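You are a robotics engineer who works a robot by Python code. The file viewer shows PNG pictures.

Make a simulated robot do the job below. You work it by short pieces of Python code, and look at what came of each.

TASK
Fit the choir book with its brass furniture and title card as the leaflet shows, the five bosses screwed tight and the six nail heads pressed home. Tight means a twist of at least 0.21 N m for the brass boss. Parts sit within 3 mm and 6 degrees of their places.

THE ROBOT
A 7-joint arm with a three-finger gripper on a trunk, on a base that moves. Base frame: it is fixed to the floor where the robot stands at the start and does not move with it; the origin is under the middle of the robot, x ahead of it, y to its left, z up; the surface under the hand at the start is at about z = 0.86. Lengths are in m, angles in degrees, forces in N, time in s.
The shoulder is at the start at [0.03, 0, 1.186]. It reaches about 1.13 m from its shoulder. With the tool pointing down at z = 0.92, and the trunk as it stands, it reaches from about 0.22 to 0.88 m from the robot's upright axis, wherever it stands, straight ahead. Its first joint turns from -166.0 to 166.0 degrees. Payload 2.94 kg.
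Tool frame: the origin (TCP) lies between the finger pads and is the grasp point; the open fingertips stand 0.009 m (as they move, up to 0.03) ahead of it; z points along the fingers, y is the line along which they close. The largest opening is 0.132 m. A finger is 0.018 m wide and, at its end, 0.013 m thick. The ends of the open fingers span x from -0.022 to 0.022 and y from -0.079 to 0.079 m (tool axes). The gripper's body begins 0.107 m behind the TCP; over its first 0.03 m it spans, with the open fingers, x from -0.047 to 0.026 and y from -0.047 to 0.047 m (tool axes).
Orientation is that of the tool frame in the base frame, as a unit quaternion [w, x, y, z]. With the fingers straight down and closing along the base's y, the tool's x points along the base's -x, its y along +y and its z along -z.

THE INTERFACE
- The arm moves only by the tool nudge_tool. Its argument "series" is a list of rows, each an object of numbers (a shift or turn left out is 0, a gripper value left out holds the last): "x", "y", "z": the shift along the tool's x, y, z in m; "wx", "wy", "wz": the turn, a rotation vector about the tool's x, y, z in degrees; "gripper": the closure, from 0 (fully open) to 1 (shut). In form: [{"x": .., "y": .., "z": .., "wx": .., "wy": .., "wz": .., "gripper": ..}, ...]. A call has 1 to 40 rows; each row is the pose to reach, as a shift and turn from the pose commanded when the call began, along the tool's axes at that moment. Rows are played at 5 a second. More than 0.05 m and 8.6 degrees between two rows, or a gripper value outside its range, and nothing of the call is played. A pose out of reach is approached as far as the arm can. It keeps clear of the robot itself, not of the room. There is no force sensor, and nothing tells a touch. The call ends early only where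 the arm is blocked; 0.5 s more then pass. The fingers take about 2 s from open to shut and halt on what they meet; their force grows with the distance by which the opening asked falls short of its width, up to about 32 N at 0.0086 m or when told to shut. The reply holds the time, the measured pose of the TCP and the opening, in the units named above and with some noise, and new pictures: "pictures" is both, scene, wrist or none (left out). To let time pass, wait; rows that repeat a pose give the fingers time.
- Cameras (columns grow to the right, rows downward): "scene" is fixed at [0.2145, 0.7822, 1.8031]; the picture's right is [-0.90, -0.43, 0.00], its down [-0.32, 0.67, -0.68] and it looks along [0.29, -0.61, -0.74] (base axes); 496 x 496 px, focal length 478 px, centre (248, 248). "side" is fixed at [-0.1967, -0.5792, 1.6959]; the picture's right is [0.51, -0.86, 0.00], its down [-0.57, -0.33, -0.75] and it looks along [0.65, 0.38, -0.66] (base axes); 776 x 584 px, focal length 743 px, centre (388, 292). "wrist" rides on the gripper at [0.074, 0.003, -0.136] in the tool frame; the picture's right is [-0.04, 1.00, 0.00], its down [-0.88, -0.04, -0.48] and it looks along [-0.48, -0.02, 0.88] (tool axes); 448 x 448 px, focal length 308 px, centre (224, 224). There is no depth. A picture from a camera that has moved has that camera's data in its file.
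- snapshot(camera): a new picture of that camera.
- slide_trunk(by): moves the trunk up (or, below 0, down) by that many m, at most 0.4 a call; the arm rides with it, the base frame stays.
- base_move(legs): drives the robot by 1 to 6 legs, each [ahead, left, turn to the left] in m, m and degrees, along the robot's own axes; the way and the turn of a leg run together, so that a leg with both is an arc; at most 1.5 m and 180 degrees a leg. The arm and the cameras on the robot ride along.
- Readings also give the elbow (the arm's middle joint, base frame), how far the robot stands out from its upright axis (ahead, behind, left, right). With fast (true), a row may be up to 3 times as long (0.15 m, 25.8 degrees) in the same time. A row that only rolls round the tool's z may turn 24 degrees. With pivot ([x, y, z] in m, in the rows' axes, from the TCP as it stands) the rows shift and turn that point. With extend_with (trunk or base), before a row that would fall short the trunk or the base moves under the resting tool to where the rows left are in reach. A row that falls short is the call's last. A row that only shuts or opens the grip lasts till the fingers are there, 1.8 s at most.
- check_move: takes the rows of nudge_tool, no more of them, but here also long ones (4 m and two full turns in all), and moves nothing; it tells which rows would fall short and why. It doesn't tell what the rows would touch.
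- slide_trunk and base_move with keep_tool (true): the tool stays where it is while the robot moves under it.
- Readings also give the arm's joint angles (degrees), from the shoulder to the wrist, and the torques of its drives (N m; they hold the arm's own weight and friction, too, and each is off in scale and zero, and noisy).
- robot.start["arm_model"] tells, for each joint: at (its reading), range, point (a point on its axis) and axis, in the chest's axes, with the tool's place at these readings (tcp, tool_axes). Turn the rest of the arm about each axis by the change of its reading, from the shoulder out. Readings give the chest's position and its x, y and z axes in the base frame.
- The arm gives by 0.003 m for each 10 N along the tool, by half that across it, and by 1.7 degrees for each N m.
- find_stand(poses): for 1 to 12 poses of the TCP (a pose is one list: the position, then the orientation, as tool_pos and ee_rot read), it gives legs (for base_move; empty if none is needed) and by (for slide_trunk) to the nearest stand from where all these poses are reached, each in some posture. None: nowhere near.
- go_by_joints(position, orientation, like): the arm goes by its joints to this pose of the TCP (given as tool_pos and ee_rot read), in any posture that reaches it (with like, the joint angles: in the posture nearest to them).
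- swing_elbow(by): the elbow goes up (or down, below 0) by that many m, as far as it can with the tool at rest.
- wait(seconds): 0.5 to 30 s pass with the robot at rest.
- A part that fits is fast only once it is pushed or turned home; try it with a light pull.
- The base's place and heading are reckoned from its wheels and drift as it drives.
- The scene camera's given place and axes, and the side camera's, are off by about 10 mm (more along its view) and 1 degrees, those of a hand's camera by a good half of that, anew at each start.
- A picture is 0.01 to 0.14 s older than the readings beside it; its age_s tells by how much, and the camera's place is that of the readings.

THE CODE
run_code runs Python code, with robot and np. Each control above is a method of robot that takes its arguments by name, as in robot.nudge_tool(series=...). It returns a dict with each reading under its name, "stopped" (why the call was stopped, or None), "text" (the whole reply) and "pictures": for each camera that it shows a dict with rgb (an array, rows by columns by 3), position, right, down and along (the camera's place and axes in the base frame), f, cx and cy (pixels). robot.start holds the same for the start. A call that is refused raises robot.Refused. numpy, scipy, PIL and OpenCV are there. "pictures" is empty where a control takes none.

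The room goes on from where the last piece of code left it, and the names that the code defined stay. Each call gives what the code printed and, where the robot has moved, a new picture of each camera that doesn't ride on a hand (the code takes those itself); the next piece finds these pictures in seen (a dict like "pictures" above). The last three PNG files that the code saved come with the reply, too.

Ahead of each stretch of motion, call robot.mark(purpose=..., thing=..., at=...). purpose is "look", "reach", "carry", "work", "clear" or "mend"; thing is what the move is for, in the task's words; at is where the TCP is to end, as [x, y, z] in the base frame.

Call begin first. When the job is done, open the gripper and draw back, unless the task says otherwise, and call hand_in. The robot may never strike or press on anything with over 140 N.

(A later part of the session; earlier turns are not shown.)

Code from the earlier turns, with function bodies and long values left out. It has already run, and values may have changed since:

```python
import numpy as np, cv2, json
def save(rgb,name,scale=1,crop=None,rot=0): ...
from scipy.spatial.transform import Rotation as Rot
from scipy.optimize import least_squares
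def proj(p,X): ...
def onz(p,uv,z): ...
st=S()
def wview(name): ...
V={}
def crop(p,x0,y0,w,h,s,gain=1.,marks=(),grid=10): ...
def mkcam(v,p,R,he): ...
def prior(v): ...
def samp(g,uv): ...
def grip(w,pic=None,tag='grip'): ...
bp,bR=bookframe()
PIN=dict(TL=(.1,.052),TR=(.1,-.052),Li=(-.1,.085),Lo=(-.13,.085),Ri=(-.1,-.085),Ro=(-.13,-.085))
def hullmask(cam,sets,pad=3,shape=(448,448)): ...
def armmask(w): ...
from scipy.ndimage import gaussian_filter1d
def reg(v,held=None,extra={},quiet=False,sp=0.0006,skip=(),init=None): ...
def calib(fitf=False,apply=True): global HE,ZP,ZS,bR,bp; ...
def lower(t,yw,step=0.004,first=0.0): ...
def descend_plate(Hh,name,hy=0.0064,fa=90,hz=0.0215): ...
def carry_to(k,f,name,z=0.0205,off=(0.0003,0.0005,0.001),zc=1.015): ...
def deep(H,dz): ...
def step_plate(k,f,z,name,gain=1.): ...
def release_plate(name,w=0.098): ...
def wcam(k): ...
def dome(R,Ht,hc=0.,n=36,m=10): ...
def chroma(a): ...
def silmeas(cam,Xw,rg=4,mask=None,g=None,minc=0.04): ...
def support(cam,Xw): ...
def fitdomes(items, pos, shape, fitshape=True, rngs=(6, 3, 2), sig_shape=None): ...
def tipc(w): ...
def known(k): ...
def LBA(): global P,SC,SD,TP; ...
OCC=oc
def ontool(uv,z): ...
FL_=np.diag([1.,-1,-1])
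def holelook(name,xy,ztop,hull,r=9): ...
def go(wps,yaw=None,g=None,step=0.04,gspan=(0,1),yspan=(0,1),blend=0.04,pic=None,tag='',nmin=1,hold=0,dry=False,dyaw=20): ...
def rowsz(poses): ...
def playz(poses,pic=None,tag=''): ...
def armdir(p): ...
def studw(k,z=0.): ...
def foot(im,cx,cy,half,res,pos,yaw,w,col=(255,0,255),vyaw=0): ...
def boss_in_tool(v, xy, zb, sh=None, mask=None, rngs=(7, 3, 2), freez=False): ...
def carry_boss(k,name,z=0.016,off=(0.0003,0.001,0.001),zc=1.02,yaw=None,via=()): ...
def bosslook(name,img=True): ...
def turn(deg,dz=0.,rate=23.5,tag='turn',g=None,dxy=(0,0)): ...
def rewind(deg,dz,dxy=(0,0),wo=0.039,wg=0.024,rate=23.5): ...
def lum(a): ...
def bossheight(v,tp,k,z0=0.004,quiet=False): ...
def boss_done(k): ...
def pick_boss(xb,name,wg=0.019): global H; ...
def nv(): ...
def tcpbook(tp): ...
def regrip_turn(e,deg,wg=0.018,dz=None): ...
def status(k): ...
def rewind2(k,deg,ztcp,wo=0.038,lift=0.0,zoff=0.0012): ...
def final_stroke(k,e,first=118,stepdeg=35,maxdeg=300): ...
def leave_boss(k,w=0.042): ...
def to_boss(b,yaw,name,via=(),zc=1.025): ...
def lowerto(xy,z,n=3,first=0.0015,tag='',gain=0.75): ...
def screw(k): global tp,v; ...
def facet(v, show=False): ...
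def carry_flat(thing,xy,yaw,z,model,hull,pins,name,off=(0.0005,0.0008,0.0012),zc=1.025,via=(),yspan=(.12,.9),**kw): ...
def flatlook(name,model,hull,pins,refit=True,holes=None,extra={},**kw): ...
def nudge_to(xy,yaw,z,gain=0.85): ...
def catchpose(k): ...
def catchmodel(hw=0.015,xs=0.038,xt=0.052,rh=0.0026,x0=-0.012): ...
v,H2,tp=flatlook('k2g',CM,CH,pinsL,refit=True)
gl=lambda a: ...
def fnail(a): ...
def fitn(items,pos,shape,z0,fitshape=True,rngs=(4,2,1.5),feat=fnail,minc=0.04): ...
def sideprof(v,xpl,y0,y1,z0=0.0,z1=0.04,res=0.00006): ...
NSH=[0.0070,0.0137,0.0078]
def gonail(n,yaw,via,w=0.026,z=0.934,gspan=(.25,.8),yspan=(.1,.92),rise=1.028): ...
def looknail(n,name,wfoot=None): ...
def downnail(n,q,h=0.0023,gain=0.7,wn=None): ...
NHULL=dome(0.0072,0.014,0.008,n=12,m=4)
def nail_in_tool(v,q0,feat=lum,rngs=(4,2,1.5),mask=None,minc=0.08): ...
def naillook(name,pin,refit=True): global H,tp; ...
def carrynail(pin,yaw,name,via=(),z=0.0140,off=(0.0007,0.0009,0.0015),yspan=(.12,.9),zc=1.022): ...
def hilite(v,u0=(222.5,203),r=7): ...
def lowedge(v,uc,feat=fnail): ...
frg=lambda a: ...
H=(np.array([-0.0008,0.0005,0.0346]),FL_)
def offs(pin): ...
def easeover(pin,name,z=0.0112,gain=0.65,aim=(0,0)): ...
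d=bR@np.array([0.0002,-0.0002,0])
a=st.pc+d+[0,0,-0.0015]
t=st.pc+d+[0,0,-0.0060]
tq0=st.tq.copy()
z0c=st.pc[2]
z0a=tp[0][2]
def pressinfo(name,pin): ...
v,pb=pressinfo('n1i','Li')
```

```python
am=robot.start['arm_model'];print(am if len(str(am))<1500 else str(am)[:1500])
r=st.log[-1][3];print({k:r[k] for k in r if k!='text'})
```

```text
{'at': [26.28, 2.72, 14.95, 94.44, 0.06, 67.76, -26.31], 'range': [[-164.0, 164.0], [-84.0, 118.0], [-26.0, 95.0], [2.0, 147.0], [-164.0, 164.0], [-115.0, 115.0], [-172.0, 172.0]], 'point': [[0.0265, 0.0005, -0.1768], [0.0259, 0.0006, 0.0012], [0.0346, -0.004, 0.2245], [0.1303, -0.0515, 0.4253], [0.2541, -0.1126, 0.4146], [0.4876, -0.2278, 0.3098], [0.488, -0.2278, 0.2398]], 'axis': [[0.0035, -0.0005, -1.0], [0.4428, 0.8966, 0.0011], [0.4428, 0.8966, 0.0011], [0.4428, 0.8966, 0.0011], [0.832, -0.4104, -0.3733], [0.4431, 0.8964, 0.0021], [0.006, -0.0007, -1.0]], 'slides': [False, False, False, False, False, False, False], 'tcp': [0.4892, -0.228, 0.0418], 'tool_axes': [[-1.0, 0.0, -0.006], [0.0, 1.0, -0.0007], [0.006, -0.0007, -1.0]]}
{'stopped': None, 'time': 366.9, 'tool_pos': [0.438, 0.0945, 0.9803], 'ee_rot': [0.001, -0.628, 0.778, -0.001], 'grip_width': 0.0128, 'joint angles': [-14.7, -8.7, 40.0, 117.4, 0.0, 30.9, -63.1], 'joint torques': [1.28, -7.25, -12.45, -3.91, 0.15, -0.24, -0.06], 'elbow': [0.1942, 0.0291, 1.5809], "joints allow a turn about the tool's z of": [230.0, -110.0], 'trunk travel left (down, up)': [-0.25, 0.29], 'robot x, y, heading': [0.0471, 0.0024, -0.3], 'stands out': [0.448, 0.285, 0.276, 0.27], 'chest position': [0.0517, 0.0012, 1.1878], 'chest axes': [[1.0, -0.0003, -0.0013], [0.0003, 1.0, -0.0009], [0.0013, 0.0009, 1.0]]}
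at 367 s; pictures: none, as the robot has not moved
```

```python
def jac(j):
    pts=np.array(am['point'],float);ax=np.array(am['axis'],float);tcp=np.array(am['tcp'],float)
    for i in range(7):
        Rr=Rot.from_rotvec(ax[i]/np.linalg.norm(ax[i])*np.radians(j[i]-am['at'][i])).as_matrix();p0=pts[i].copy()
        pts[i+1:]=(pts[i+1:]-p0)@Rr.T+p0;ax[i+1:]=ax[i+1:]@Rr.T;tcp=Rr@(tcp-p0)+p0
    return np.cross(ax,tcp+[0,0,-0.03]-pts)
def fz(dtq,j=None):
    J=jac(st.j if j is None else j);sg=np.array([.45,.45,.35,.25,.06,.15,.06])
    A=np.vstack([J/sg[:,None],np.diag([1/3,1/3,0])]);F=np.linalg.lstsq(A,np.r_[dtq/sg,0,0,0],rcond=None)[0];return F
print(np.round(jac(st.j),3))
print(fz(np.array([-0.2,3.21,3.75,1.66,0.06,0.31,0.01])),fz(st.tq-tq0))
# differential pose from the picture alone
def relpose(va,vb,tpa,sig=0.08):
    ca=mkcam(va,*tpa,HE);ga=np.asarray(va['rgb']).astype(np.float32).mean(-1);gb=np.asarray(vb['rgb']).astype(np.float32).mean(-1)
    ga=np.log(ga+15);gb=np.log(gb+15);f=lambda g:np.ascontiguousarray(cv2.GaussianBlur(g,(0,0),0.8)-cv2.GaussianBlur(g,(0,0),5))
    ga,gb=f(ga),f(gb)
    m=armmask(va['w'])|armmask(vb['w'])|hullmask(ca,[Q@bR.T+bp for Q in OCC],6);m=cv2.dilate(m.astype(np.uint8),np.ones((7,7),np.uint8))>0
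    Y,X=np.mgrid[8:440:1,8:440:1];U=np.stack([X.ravel()+.5,Y.ravel()+.5],1)[~m[Y.ravel(),X.ravel()]]
    d=((U-224)/308.2)@np.array([ca['right'],ca['down']])+ca['along'];s=((bp-ca['position'])@bR[:,2])/(d@bR[:,2]);W=ca['position']+d*s[:,None];B=(W-bp)@bR
    k=(s>0)&(np.abs(B[:,0])<0.155)&(np.abs(B[:,1])<0.215);U,W=U[k],W[k];I=samp(ga,U)
    def pose(x): return tpa[0]+x[:3],Rot.from_rotvec(x[3:]).as_matrix()@tpa[1]
    x0=np.r_[prior(vb)[0]-prior(va)[0],0,0,0]
    so=least_squares(lambda x:np.r_[(samp(gb,proj(mkcam(vb,*pose(x),HE),W))-I)/0.02,x[3:]/np.radians(sig)],x0,x_scale=1e-3,loss='soft_l1',diff_step=None,jac='3-point') if False else least_squares(lambda y:np.r_[(samp(gb,proj(mkcam(vb,*pose((y-10)*1e-3),HE),W))-I)/0.02,(y[3:]-10)*1e-3/np.radians(sig)],x0*1e3+10,loss='soft_l1',diff_step=2e-3)
    x=(so.x-10)*1e-3;tb=pose(x);print(' rel',va['name'],vb['name'],'d book mm',np.round(bR.T@(tb[0]+tb[1]@H[0]-tpa[0]-tpa[1]@H[0])*1000,2),'deg',np.round(np.degrees(x[3:]),2),len(U));return tb
tpg=reg(V['n1g'],NHULL@H[1].T+H[0],quiet=True)
for k in ('n1f','n1h','n1i'): relpose(V['n1g'],V[k],tpg)
tph=reg(V['n1h'],NHULL@H[1].T+H[0],quiet=True);relpose(V['n1h'],V['n1i'],tph)
save(np.hstack([crop(V[k],195,160,55,65,8,1.6) for k in ('n1g','n1h','n1i')]),'a.png')
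```

```text
[[ 0.094 -0.358  0.001]
 [-0.23  -0.061 -0.37 ]
 [-0.443 -0.117 -0.405]
 [-0.608 -0.16  -0.254]
 [-0.039  0.148 -0.   ]
 [-0.288 -0.076 -0.003]
 [-0.     0.    -0.   ]]
[-0.3211  0.3185 -7.8781] [  1.3248   1.5621 -18.8899]
 rel n1g n1f d book mm [-0.43  0.47  6.02] deg [0. 0. 0.] 52370
 rel n1g n1h d book mm [-0.05  0.5  -2.7 ] deg [ 0.05 -0.    0.02] 52370
 rel n1g n1i d book mm [ 0.38  1.07 -3.86] deg [ 0.04 -0.05  0.  ] 52370
 rel n1h n1i d book mm [ 0.43  0.2  -0.82] deg [ 0.01 -0.03  0.01] 53139
at 367 s; pictures: a.png
```

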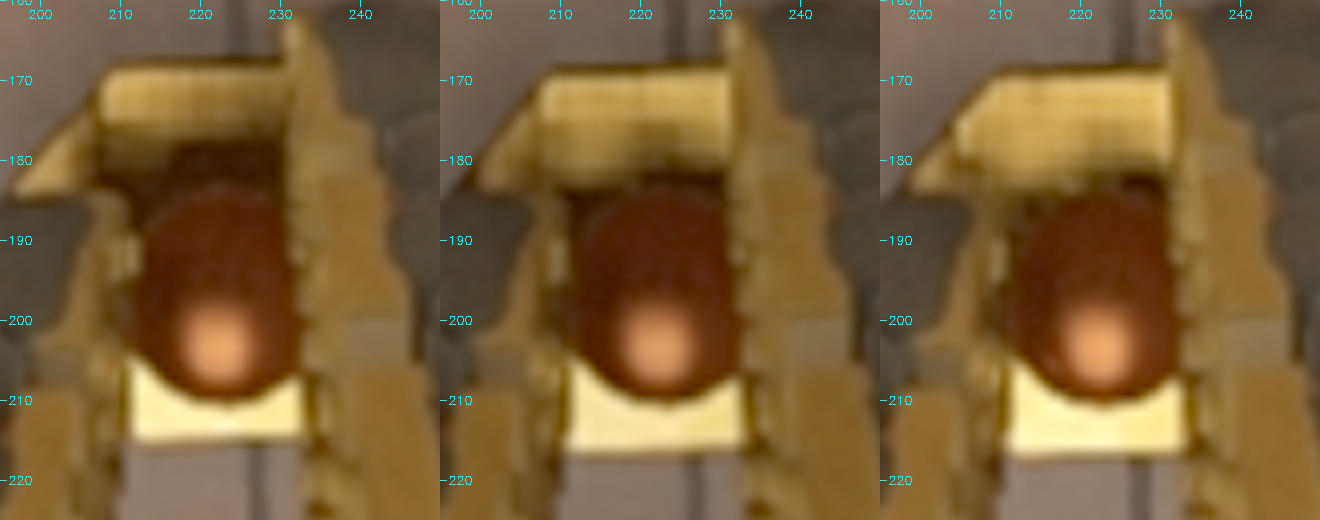

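```python
tpi=tp
go([st.pc+[0,0,-0.003]],step=0.002)
v,pb=pressinfo('n1j','Li');print('F',fz(st.tq-tq0));relpose(V['n1i'],v,tpi)
save(np.hstack([crop(V[k],195,160,55,65,8,1.6) for k in ('n1h','n1i','n1j')]),'a.png')
```

```text
t 367.7 p [0.4392 0.0935 0.976 ] yaw 77.82 err mm [1.96 0.57 8.53] deg [-0.02 -0.16  0.07] w 0.0128 | j [-14.6  -8.4  40.3 117.3   0.1  30.4 -63.2] tq [  1.02  -6.82 -12.94  -4.46   0.12  -0.48  -0.06] 
 reg n1j n 180 med 0.20 {} -prior [-0.03  0.21 -0.03] [ 0.02 -0.   -0.06] sd [0.11 0.33 0.26] -cmd [1.49 0.55 9.21]
nail base - pin (book) mm [ 0.15  0.37 -1.1 ]
lag mm 8.17 -> 27.2 N hl [222.3957 206.6779] low 213.47791593894763 dtq [ 0.3   5.51  7.95  2.6   0.2  -0.56 -0.07] w 0.0128
F [  2.2572   1.7114 -19.3967]
 rel n1i n1j d book mm [ 0.03 -0.03 -3.61] deg [ 0.02 -0.01  0.02] 53408
at 368 s; pictures: scene, side, b.png, a.png
```

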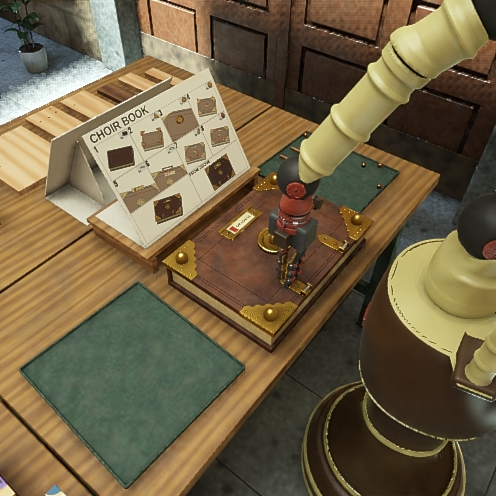

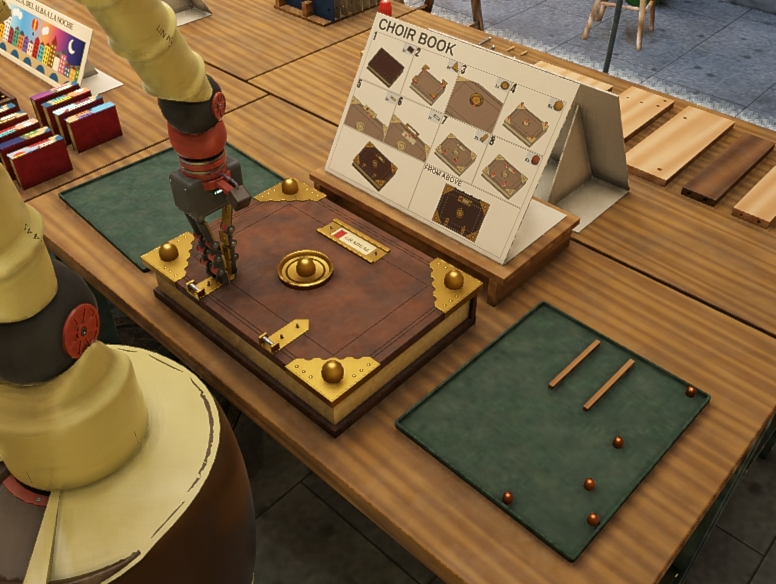

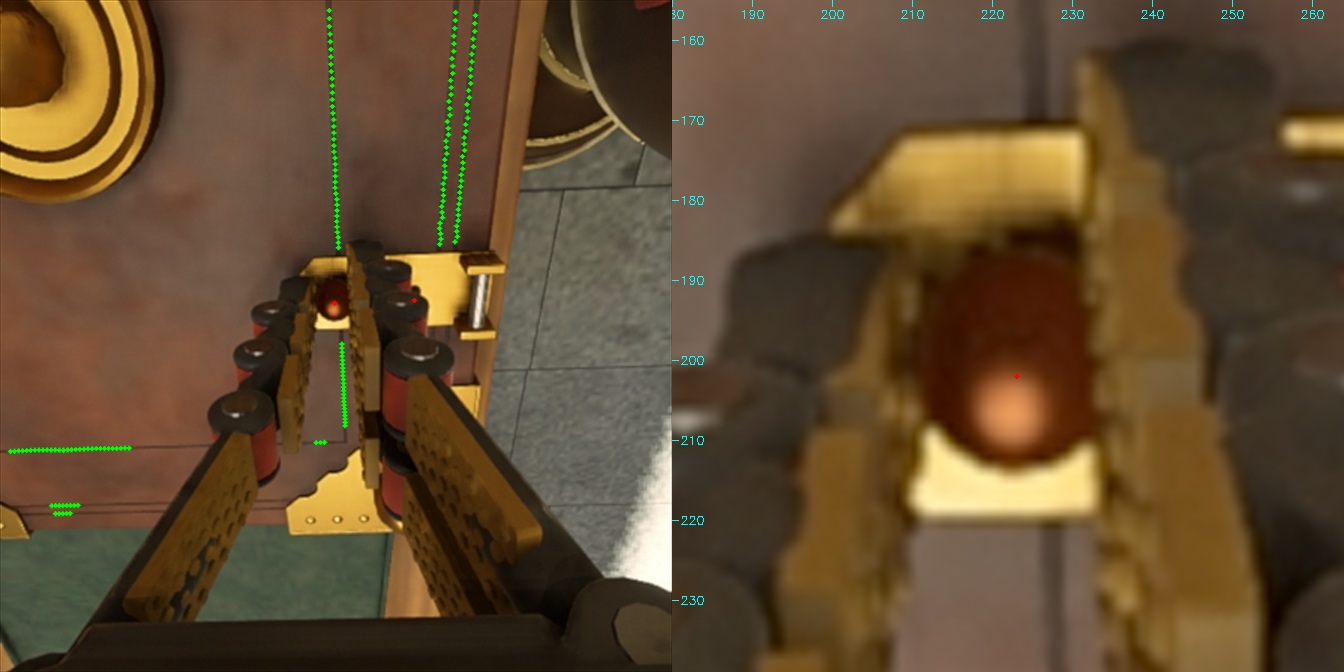

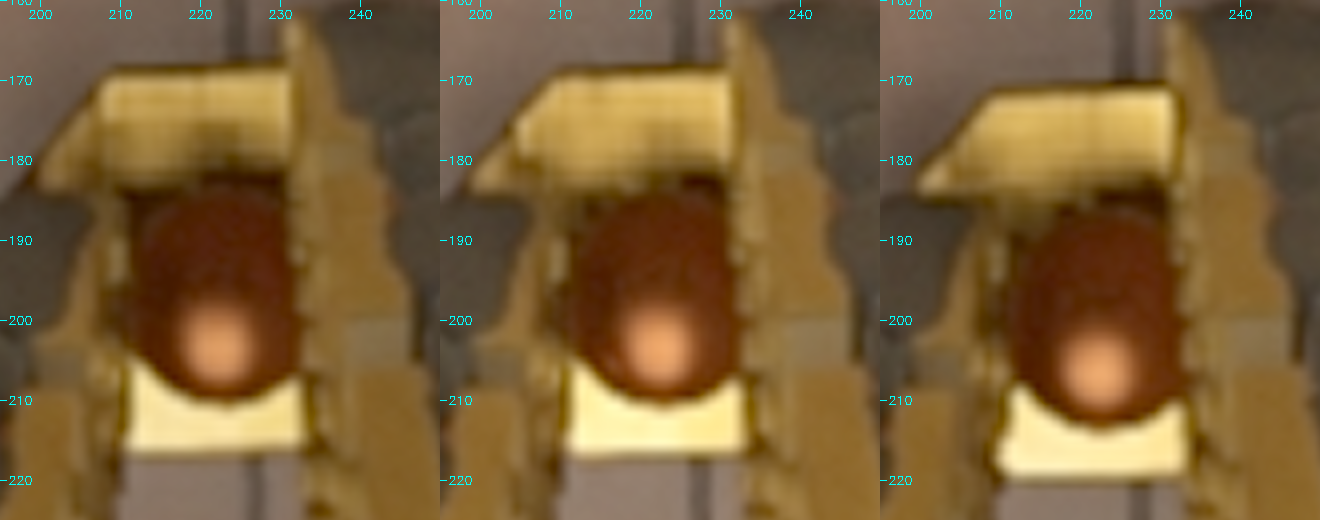

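```python
tpj=tp
go([st.pc+[0,0,0.0112]],step=0.004)
v,pb=pressinfo('n1k','Li');print('F',fz(st.tq-tq0));relpose(V['n1j'],v,tpj)
save(np.hstack([crop(V[k],195,160,55,65,8,1.6) for k in ('n1i','n1j','n1k')]),'a.png')
```

```text
t 368.8 p [0.4378 0.0935 0.9791] yaw 77.66 err mm [0.56 0.57 0.43] deg [-0.03 -0.32 -0.09] w 0.0128 | j [-14.6  -9.2  40.  117.9   0.1  30.8 -63.2] tq [ -0.33 -10.85 -18.97  -5.45   0.     1.37   0.01] 
 reg n1k n 185 med 0.11 {} -prior [0.46 0.08 0.16] [ 0.02 -0.03  0.02] sd [0.11 0.33 0.27] -cmd [0.34 0.64 1.51]
nail base - pin (book) mm [-0.92  0.22  2.39]
lag mm 0.46 -> 1.5 N hl [222.3742 206.9702] low 214.12022309858673 dtq [-1.05  1.48  1.92  1.61  0.08  1.29  0.  ] w 0.0128
F [-3.4152 -0.1311 -0.2044]
 rel n1j n1k d book mm [-1.1  -0.24  3.67] deg [-0.   -0.   -0.01] 54282
at 369 s; pictures: scene, side, b.png, a.png
```

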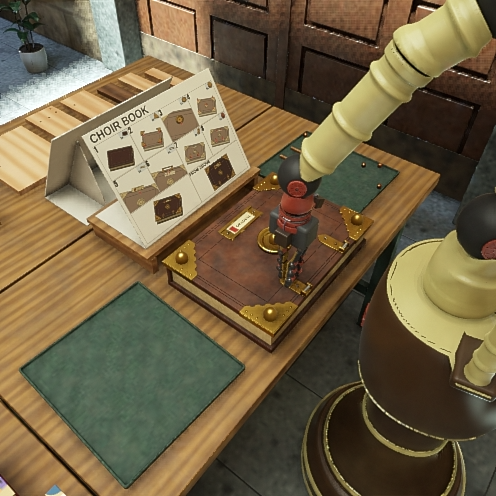

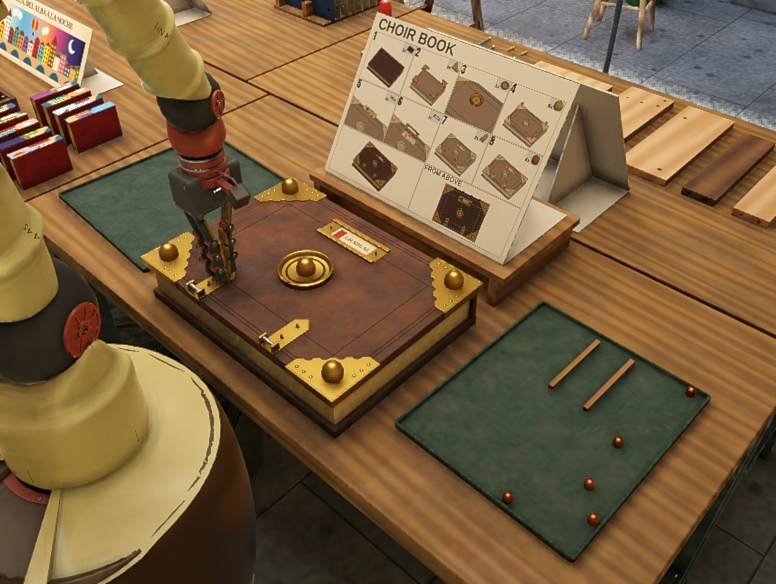

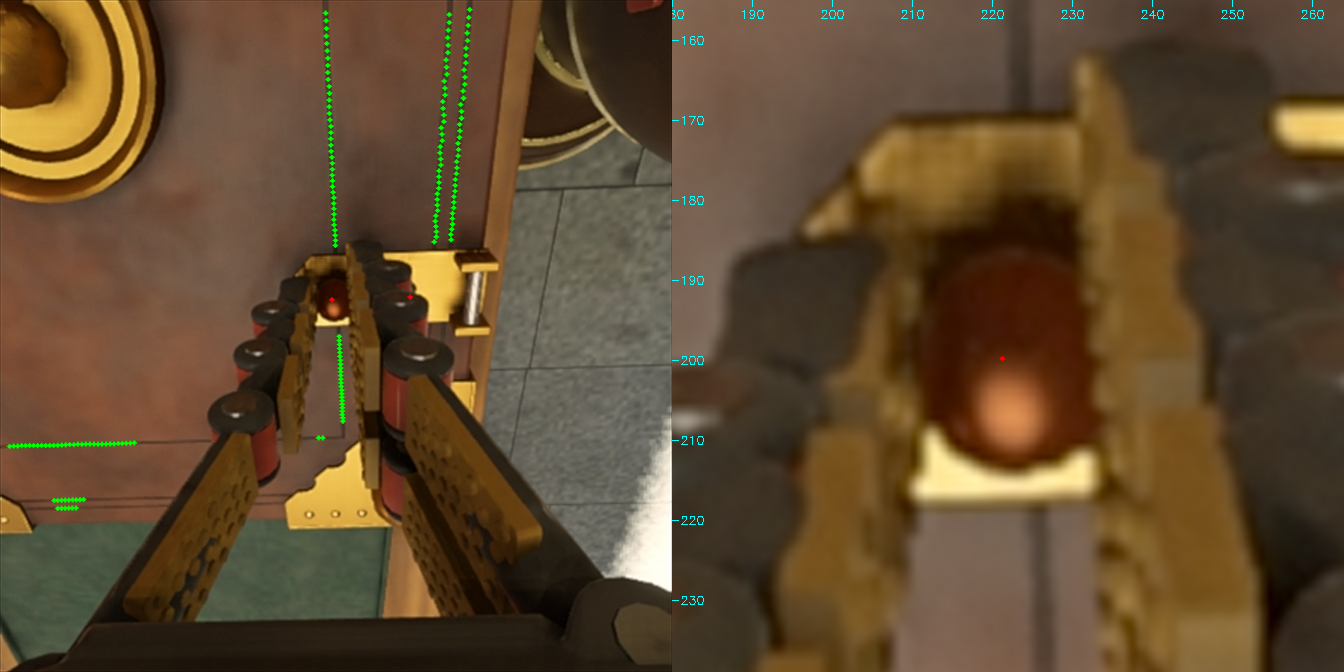

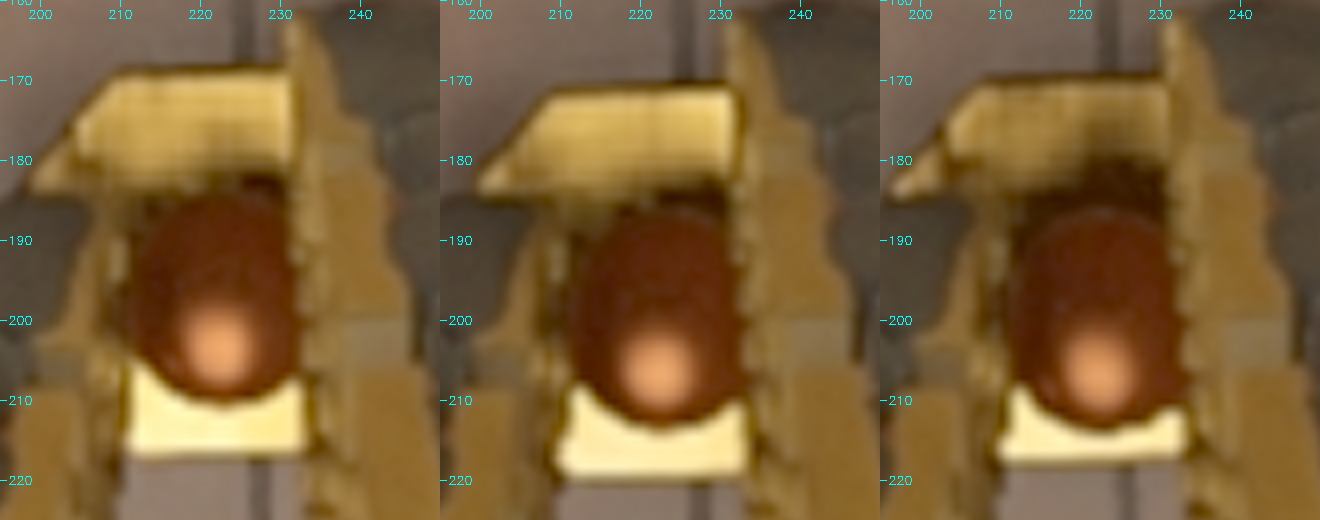

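```python
def edge_at(v,x,y0,y1,sign,feat=None,hw=2):
    g=np.ascontiguousarray((lambda a:a[...,0]*.4+a[...,1]*.6)(np.asarray(v['rgb']).astype(np.float32)));ys=np.arange(y0,y1,0.05)
    pro=sum(samp(g,np.stack([np.full_like(ys,x+k),ys],-1)) for k in range(-hw,hw+1))/(2*hw+1)
    d=sign*np.gradient(gaussian_filter1d(pro,12));i=d.argmax();w=np.clip(d-0.5*d[i],0,None)*(np.abs(ys-ys[i])<2);return (w*ys).sum()/w.sum()
for k in ('n1g','n1h','n1i','n1j','n1k'):
    vv=V[k];u=hilite(vv);lo=edge_at(vv,223,u[1]+4,u[1]+10,1);far=edge_at(vv,222,lo+1.5,lo+10,-1);near=edge_at(vv,217,160,176,1)
    tpk=reg(vv,NHULL@H[1].T+H[0],quiet=True);c=mkcam(vv,*tpk,HE)
    yf=(bR.T@(onz(c,(222,far),bp[2]+0.0024)-bp))[1];yn=(bR.T@(onz(c,(217,near),bp[2]+0.0024)-bp))[1]
    zs=np.arange(-0.003,0.01,0.00005);D=dome(*NSH,n=72,m=30)
    vm=[proj(c,(D+[*PIN['Li'],z])@bR.T+bp)[:,1].max() for z in zs]
    print(k,'low %.2f far %.2f near %.2f gap %.2f'%(lo,far,near,far-lo),'plate edges y %.2f %.2f'%(yf*1000,yn*1000),'z if on axis %.2f'%(np.interp(lo,vm,zs)*1000),'tcp',np.round(tcpbook(tpk)*1000,2))
```

```text
n1g low 210.79 far 214.47 near 168.75 gap 3.68 plate edges y 99.86 69.84 z if on axis 4.21 tcp [-99.67  84.23  40.83]
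n1h low 210.80 far 216.01 near 169.68 gap 5.21 plate edges y 99.84 69.78 z if on axis 2.03 tcp [-99.89  84.53  37.98]
n1i low 210.88 far 216.33 near 169.84 gap 5.45 plate edges y 99.85 69.87 z if on axis 1.79 tcp [-99.55  84.91  36.86]
n1j low 214.00 far 219.27 near 172.00 gap 5.27 plate edges y 99.77 69.63 z if on axis 1.70 tcp [-99.5   84.51  33.5 ]
n1k low 214.35 far 217.15 near 170.73 gap 2.80 plate edges y 99.98 69.92 z if on axis 5.26 tcp [-100.64   84.36   36.99]
at 369 s; pictures: none, as the robot has not moved
```

```python
H=(np.array([-0.0008,0.0005,0.0310]),FL_)
robot.mark(purpose='mend',thing='nail head',at=[float(st.pc[0]),float(st.pc[1]),float(st.pc[2]+0.007)])
go([st.pc+bR@np.array([0.0006,0,0])+[0,0,0.007]],step=0.004)
v,pb=naillook('n1l','Li',refit=False);print(hilite(v),fz(st.tq-tq0))
```

```text
t 369.7 p [0.4384 0.0928 0.986 ] yaw 77.66 err mm [ 0.57 -0.    0.33] deg [ 0.07 -0.09 -0.09] w 0.0128 | j [-14.5  -9.4  39.4 117.8   0.1  32.1 -63.4] tq [  1.55 -12.11 -21.24  -6.95   0.06   0.25  -0.08] 
 reg n1l n 189 med 0.10 {} -prior [ 0.14 -0.34 -0.04] [-0.02  0.03 -0.01] sd [0.12 0.33 0.28] -cmd [0.45 0.13 0.9 ]
nail base - pin (book) mm [-0.3  -0.3  12.39]
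[222.4006 207.1121] [-0.6228  0.4606  0.8111]
at 370 s; pictures: scene, side, b.png
```

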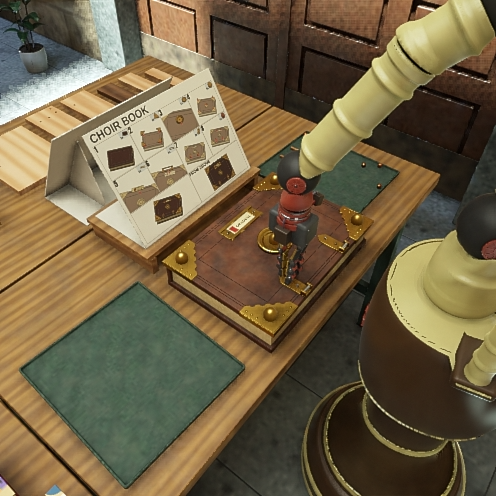

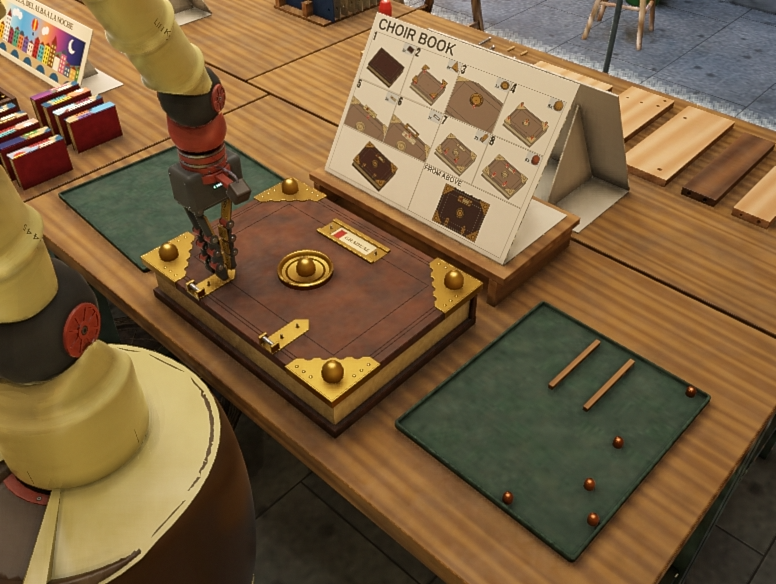

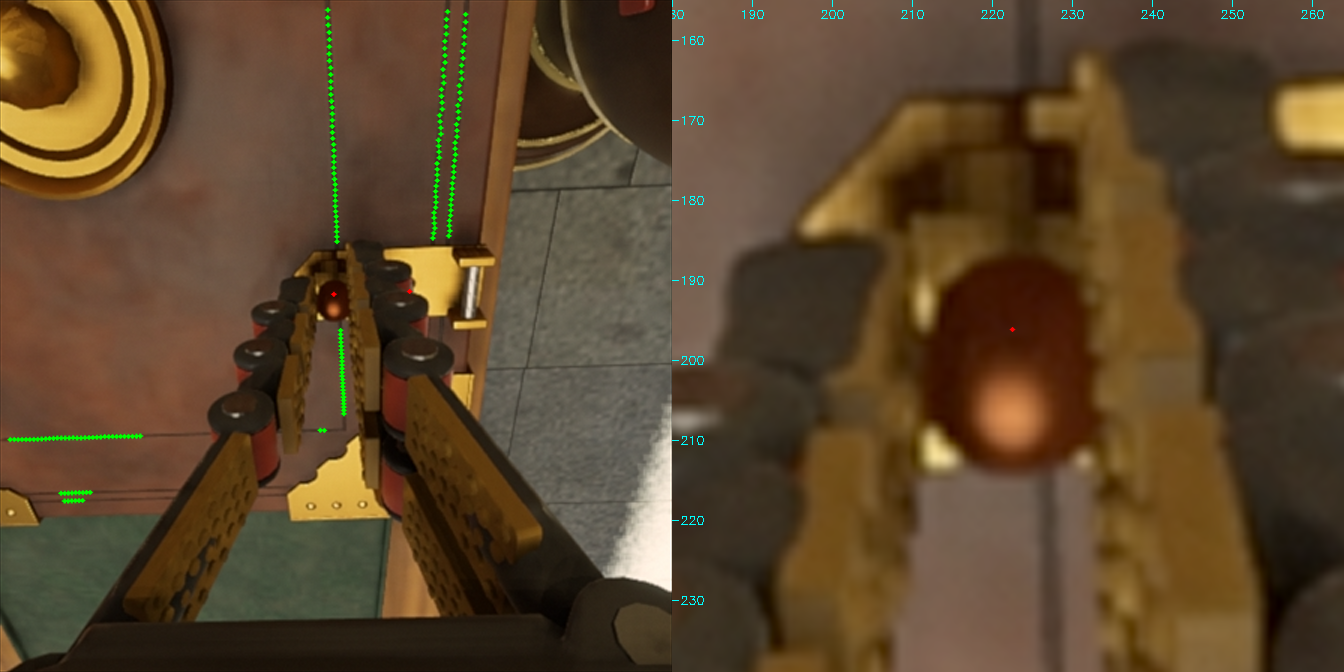

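```python
robot.mark(purpose='mend',thing='nail head',at=[float(st.pc[0]),float(st.pc[1]),float(st.pc[2]-0.008)])
tq0=st.tq.copy();z0c=st.pc[2];z0a=tp[0][2]
go([st.pc+bR@np.array([0.0,0.0002,0])+[0,0,-0.0078]],step=0.003)
v,pb=pressinfo('n1m','Li');F=fz(st.tq-tq0);print('F',F)
if pb[2]<0.0058:
    grip(0.020)
    v,pb=naillook('n1n','Li',refit=False)
    save(np.hstack([crop(V[k],195,160,55,65,8,1.6) for k in ('n1j','n1m','n1n')]),'a.png')
```

```text
t 370.6 p [0.4379 0.0938 0.9782] yaw 77.66 err mm [0.03 0.8  0.33] deg [ 0.07 -0.09 -0.09] w 0.0128 | j [-14.6  -8.9  40.  117.7   0.1  31.  -63.3] tq [  1.82 -12.12 -20.15  -6.31  -0.01   0.41  -0.14] 
 reg n1m n 184 med 0.11 {} -prior [0.25 0.06 0.2 ] [ 0.    0.01 -0.01] sd [0.11 0.33 0.26] -cmd [0.05 0.3  1.41]
nail base - pin (book) mm [-0.7   0.    5.09]
lag mm 0.51 -> 1.7 N hl [222.4212 206.914 ] low 214.11400775938827 dtq [ 0.27 -0.01  1.09  0.64 -0.07  0.16 -0.06] w 0.0128
F [-0.4652 -0.6113 -1.1432]
grip t 371.7 p [0.4376 0.0934 0.9779] yaw 77.66 err mm [-0.27  0.4   0.03] deg [ 0.07 -0.09 -0.09] w 0.0195 | j [-14.5  -8.9  40.  117.7   0.1  30.9 -63.3] tq [  0.55 -12.02 -21.24  -7.04  -0.03   0.17   0.02] 
 reg n1n n 186 med 0.19 {} -prior [0.28 0.02 0.21] [-0.    0.02 -0.01] sd [0.1  0.32 0.27] -cmd [-0.16 -0.14  1.11]
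nail base - pin (book) mm [-0.82 -0.48  4.79]
at 372 s; pictures: scene, side, b.png, a.png
```

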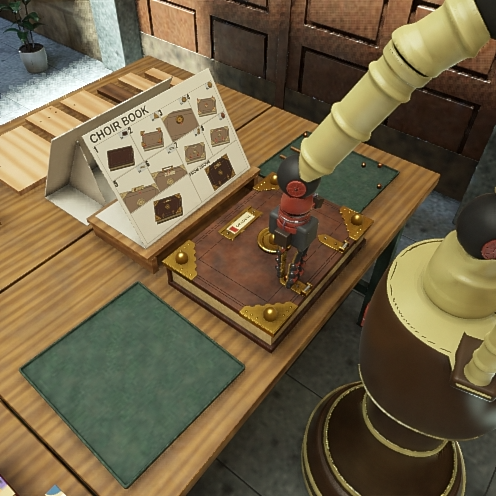

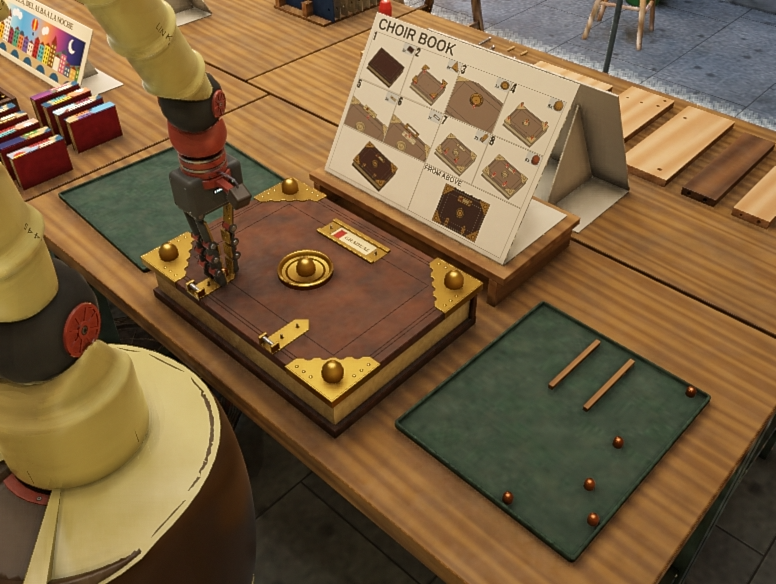

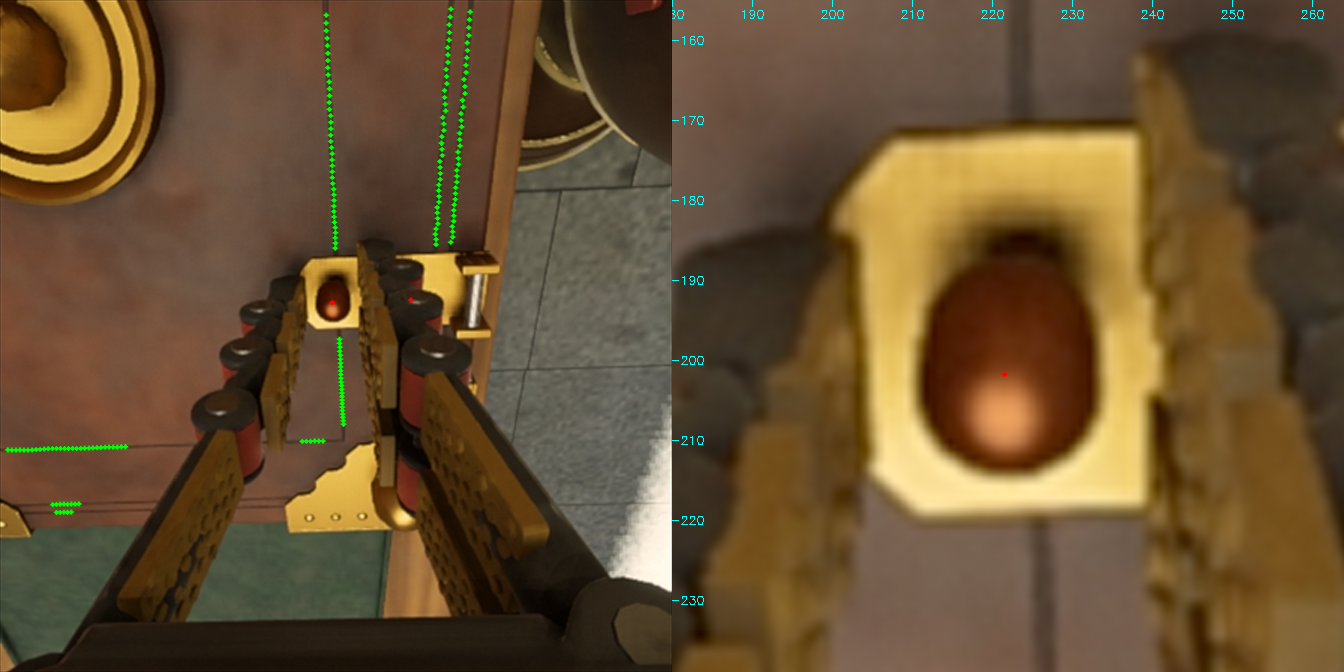

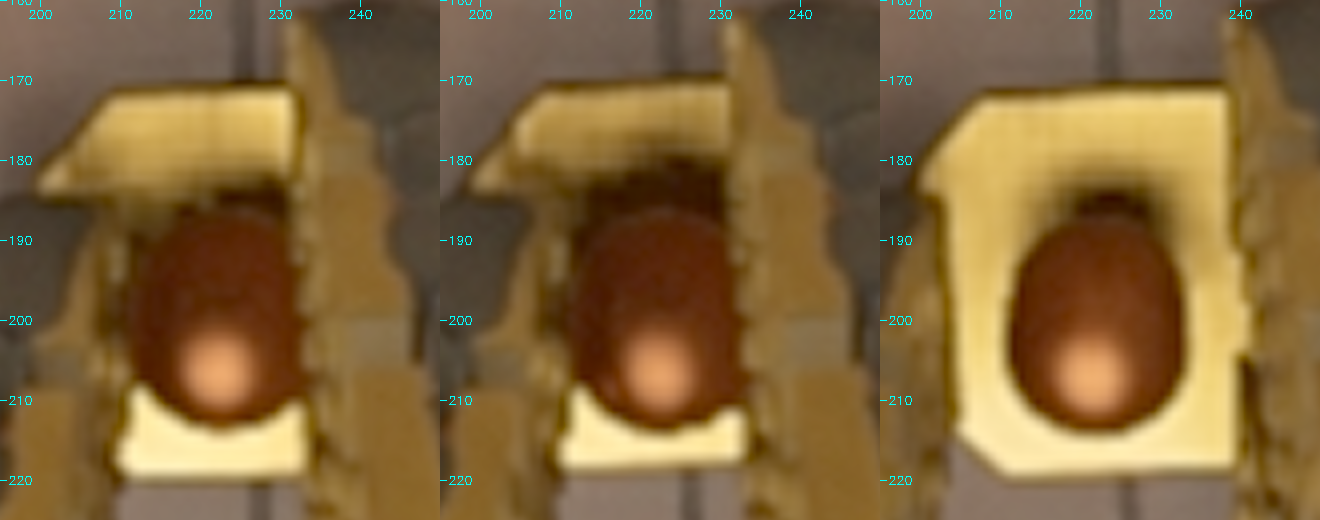

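```python
def nailgap(vv,pin='Li'):
    u=hilite(vv,(222.5,206));lo=edge_at(vv,222.5,u[1]+4,u[1]+10,1);far=edge_at(vv,222,lo+1.5,lo+10,-1)
    tpk=reg(vv,NHULL@H[1].T+H[0],quiet=True);c=mkcam(vv,*tpk,HE)
    zs=np.arange(-0.003,0.01,0.00005);D=dome(*NSH,n=72,m=30);vm=[proj(c,(D+[*PIN[pin],z])@bR.T+bp)[:,1].max() for z in zs]
    print(vv['name'],'low %.2f far %.2f gap %.2f'%(lo,far,far-lo),'far y %.2f'%((bR.T@(onz(c,(222,far),bp[2]+0.0024)-bp))[1]*1000),'z if on axis %.2f'%(np.interp(lo,vm,zs)*1000),'tcp',np.round(tcpbook(tpk)*1000,2))
for k in ('n1m','n1n'): nailgap(V[k])
e=tcpbook(tp)-[*PIN['Li'],0];print(e*1000)
robot.mark(purpose='work',thing='nail head',at=[float(st.pc[0]),float(st.pc[1]),float(bp[2]+0.044)])
d=bR@np.r_[-0.6*e[:2],0]
a=st.pc+[0,0,0.009];b=st.pc+d+[0,0,0.0145]
playz([(a,st.yaw,None),(b,st.yaw,None),(b,st.yaw,1.0)])
H=(np.array([0,0,0.0303+0.0137]),FL_)
tq0=st.tq.copy()
v,pb=naillook('n1o','Li',refit=False);z0c=st.pc[2];z0a=tp[0][2];print(tcpbook(tp)*1000)
```

```text
n1m low 214.47 far 217.79 gap 3.32 far y 99.75 z if on axis 4.12 tcp [-100.26   84.16   36.09]
n1n low 214.61 far 218.82 gap 4.21 far y 99.82 z if on axis 3.05 tcp [-100.37   83.68   35.79]
[-0.3657 -1.3193 35.7934]
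 t 373.4 p [0.4373 0.0956 0.9943] yaw 77.66 err mm [-0.95  1.87  1.93] deg [ 0.07 -0.09 -0.09] w 0.0 | j [-14.8 -10.   38.8 117.9   0.   33.1 -62.9] tq [  0.8  -11.87 -21.1   -7.26  -0.01   0.11  -0.05] 
 reg n1o n 178 med 0.10 {} -prior [ 0.43 -0.31 -0.48] [-0.02  0.02  0.03] sd [0.15 0.32 0.29] -cmd [-0.04  0.91  1.88]
nail base - pin (book) mm [-0.17  0.54  7.07]
[-100.2665   85.5166   51.0693]
at 373 s; pictures: scene, side, b.png
```

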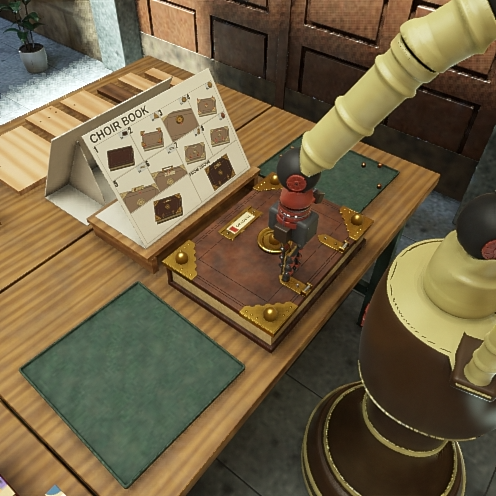

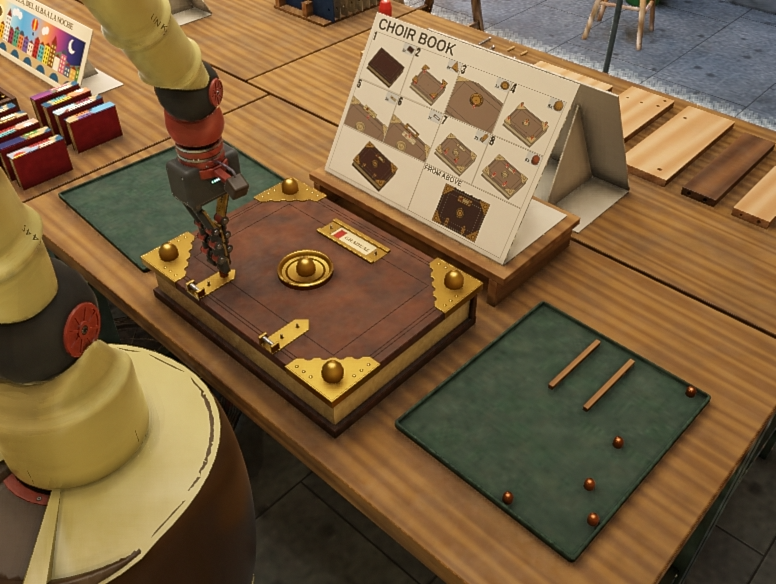

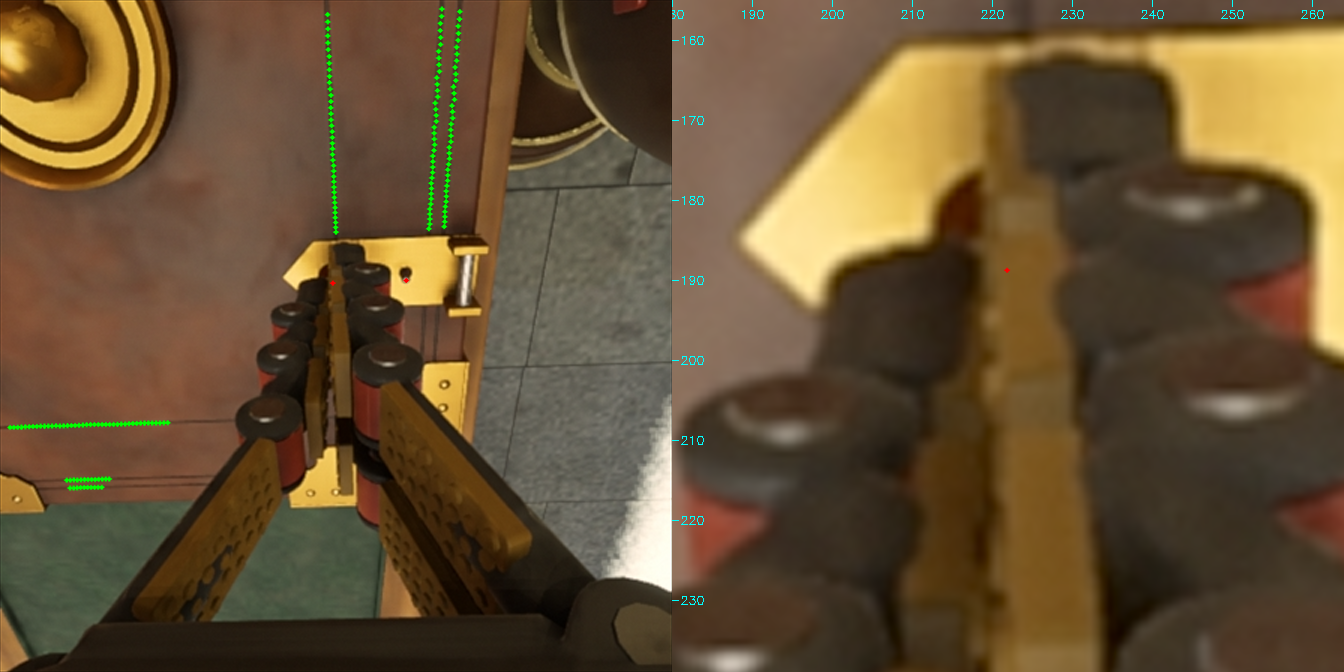

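```python
tpo=tp
def pstep(dz,name,ref,tpr):
    go([st.pc+[0,0,-dz]],step=0.003)
    v=wview(name);tb=relpose(V[ref],v,tpr);print('   tcp',np.round(tcpbook(tb)*1000,2),'cmd dz %.1f'%((st.pc[2]-z0c)*1000),'F',np.round(fz(st.tq-tq0),1),'w',st.w);return tb
tb=pstep(0.0075,'n1p','n1o',tpo)
tb=pstep(0.005,'n1q','n1o',tpo)
save(np.hstack([crop(V[k],195,160,55,65,8,1.6) for k in ('n1o','n1p','n1q')]),'a.png')
```

```text
t 374.3 p [0.4394 0.0951 0.9884] yaw 77.57 err mm [1.15 1.37 3.53] deg [-0.11 -0.23 -0.18] w 0.0 | j [-14.8  -9.5  39.2 117.8  -0.1  32.2 -62.9] tq [  1.15  -9.66 -17.52  -6.02   0.03   0.18  -0.09] 
 rel n1o n1p d book mm [ 0.59 -0.13 -5.85] deg [ 0.    0.02 -0.01] 51213
   tcp [-99.66  85.39  45.21] cmd dz -7.5 F [ 0.3  0.2 -7.3] w 0.0
 t 375.1 p [0.4384 0.0955 0.9874] yaw 77.66 err mm [0.15 1.77 7.53] deg [ 0.05 -0.25 -0.09] w 0.0 | j [-14.6  -9.2  39.4 117.6   0.   32.  -63.1] tq [  1.82  -7.61 -15.26  -5.48  -0.03  -0.72  -0.08] 
 rel n1o n1q d book mm [ 0.9  -0.34 -6.81] deg [ 0.01 -0.05  0.02] 51213
   tcp [-99.4   85.17  44.26] cmd dz -12.5 F [  3.1   0.4 -15.7] w 0.0
at 375 s; pictures: scene, side, a.png
```

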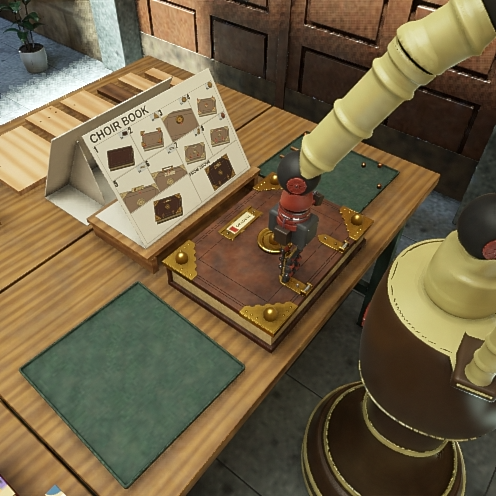

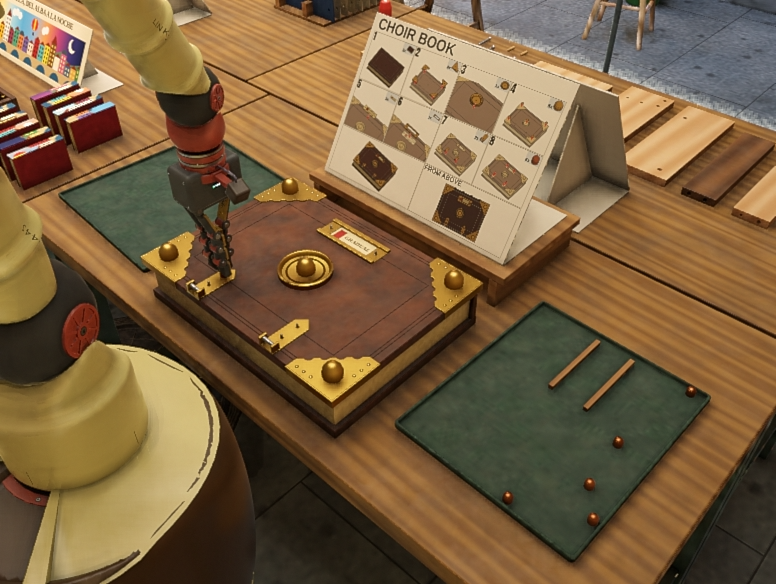

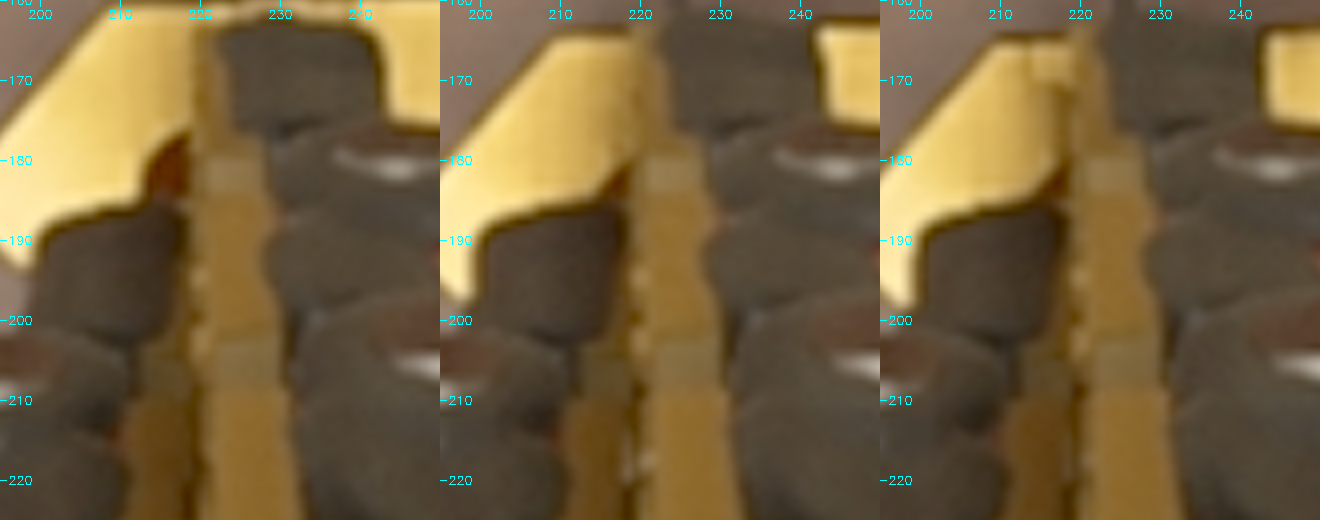

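```python
tb=pstep(0.005,'n1r','n1o',tpo)
save(np.hstack([crop(V[k],195,160,55,65,8,1.6) for k in ('n1p','n1q','n1r')]),'a.png')
```

```text
t 375.7 p [0.4385 0.0955 0.9873] yaw 77.57 err mm [ 0.25  1.77 12.43] deg [-0.11 -0.23 -0.18] w 0.0 | j [-14.7  -8.9  39.4 117.3  -0.1  32.  -62.9] tq [-0.02 -4.09 -9.37 -4.3   0.02 -1.69  0.01] 
 rel n1o n1r d book mm [ 0.97 -0.37 -7.03] deg [-0.01 -0.03  0.  ] 51213
   tcp [-99.32  85.16  44.04] cmd dz -17.5 F [  6.4   2.  -30.9] w 0.0
at 376 s; pictures: scene, side, a.png
```

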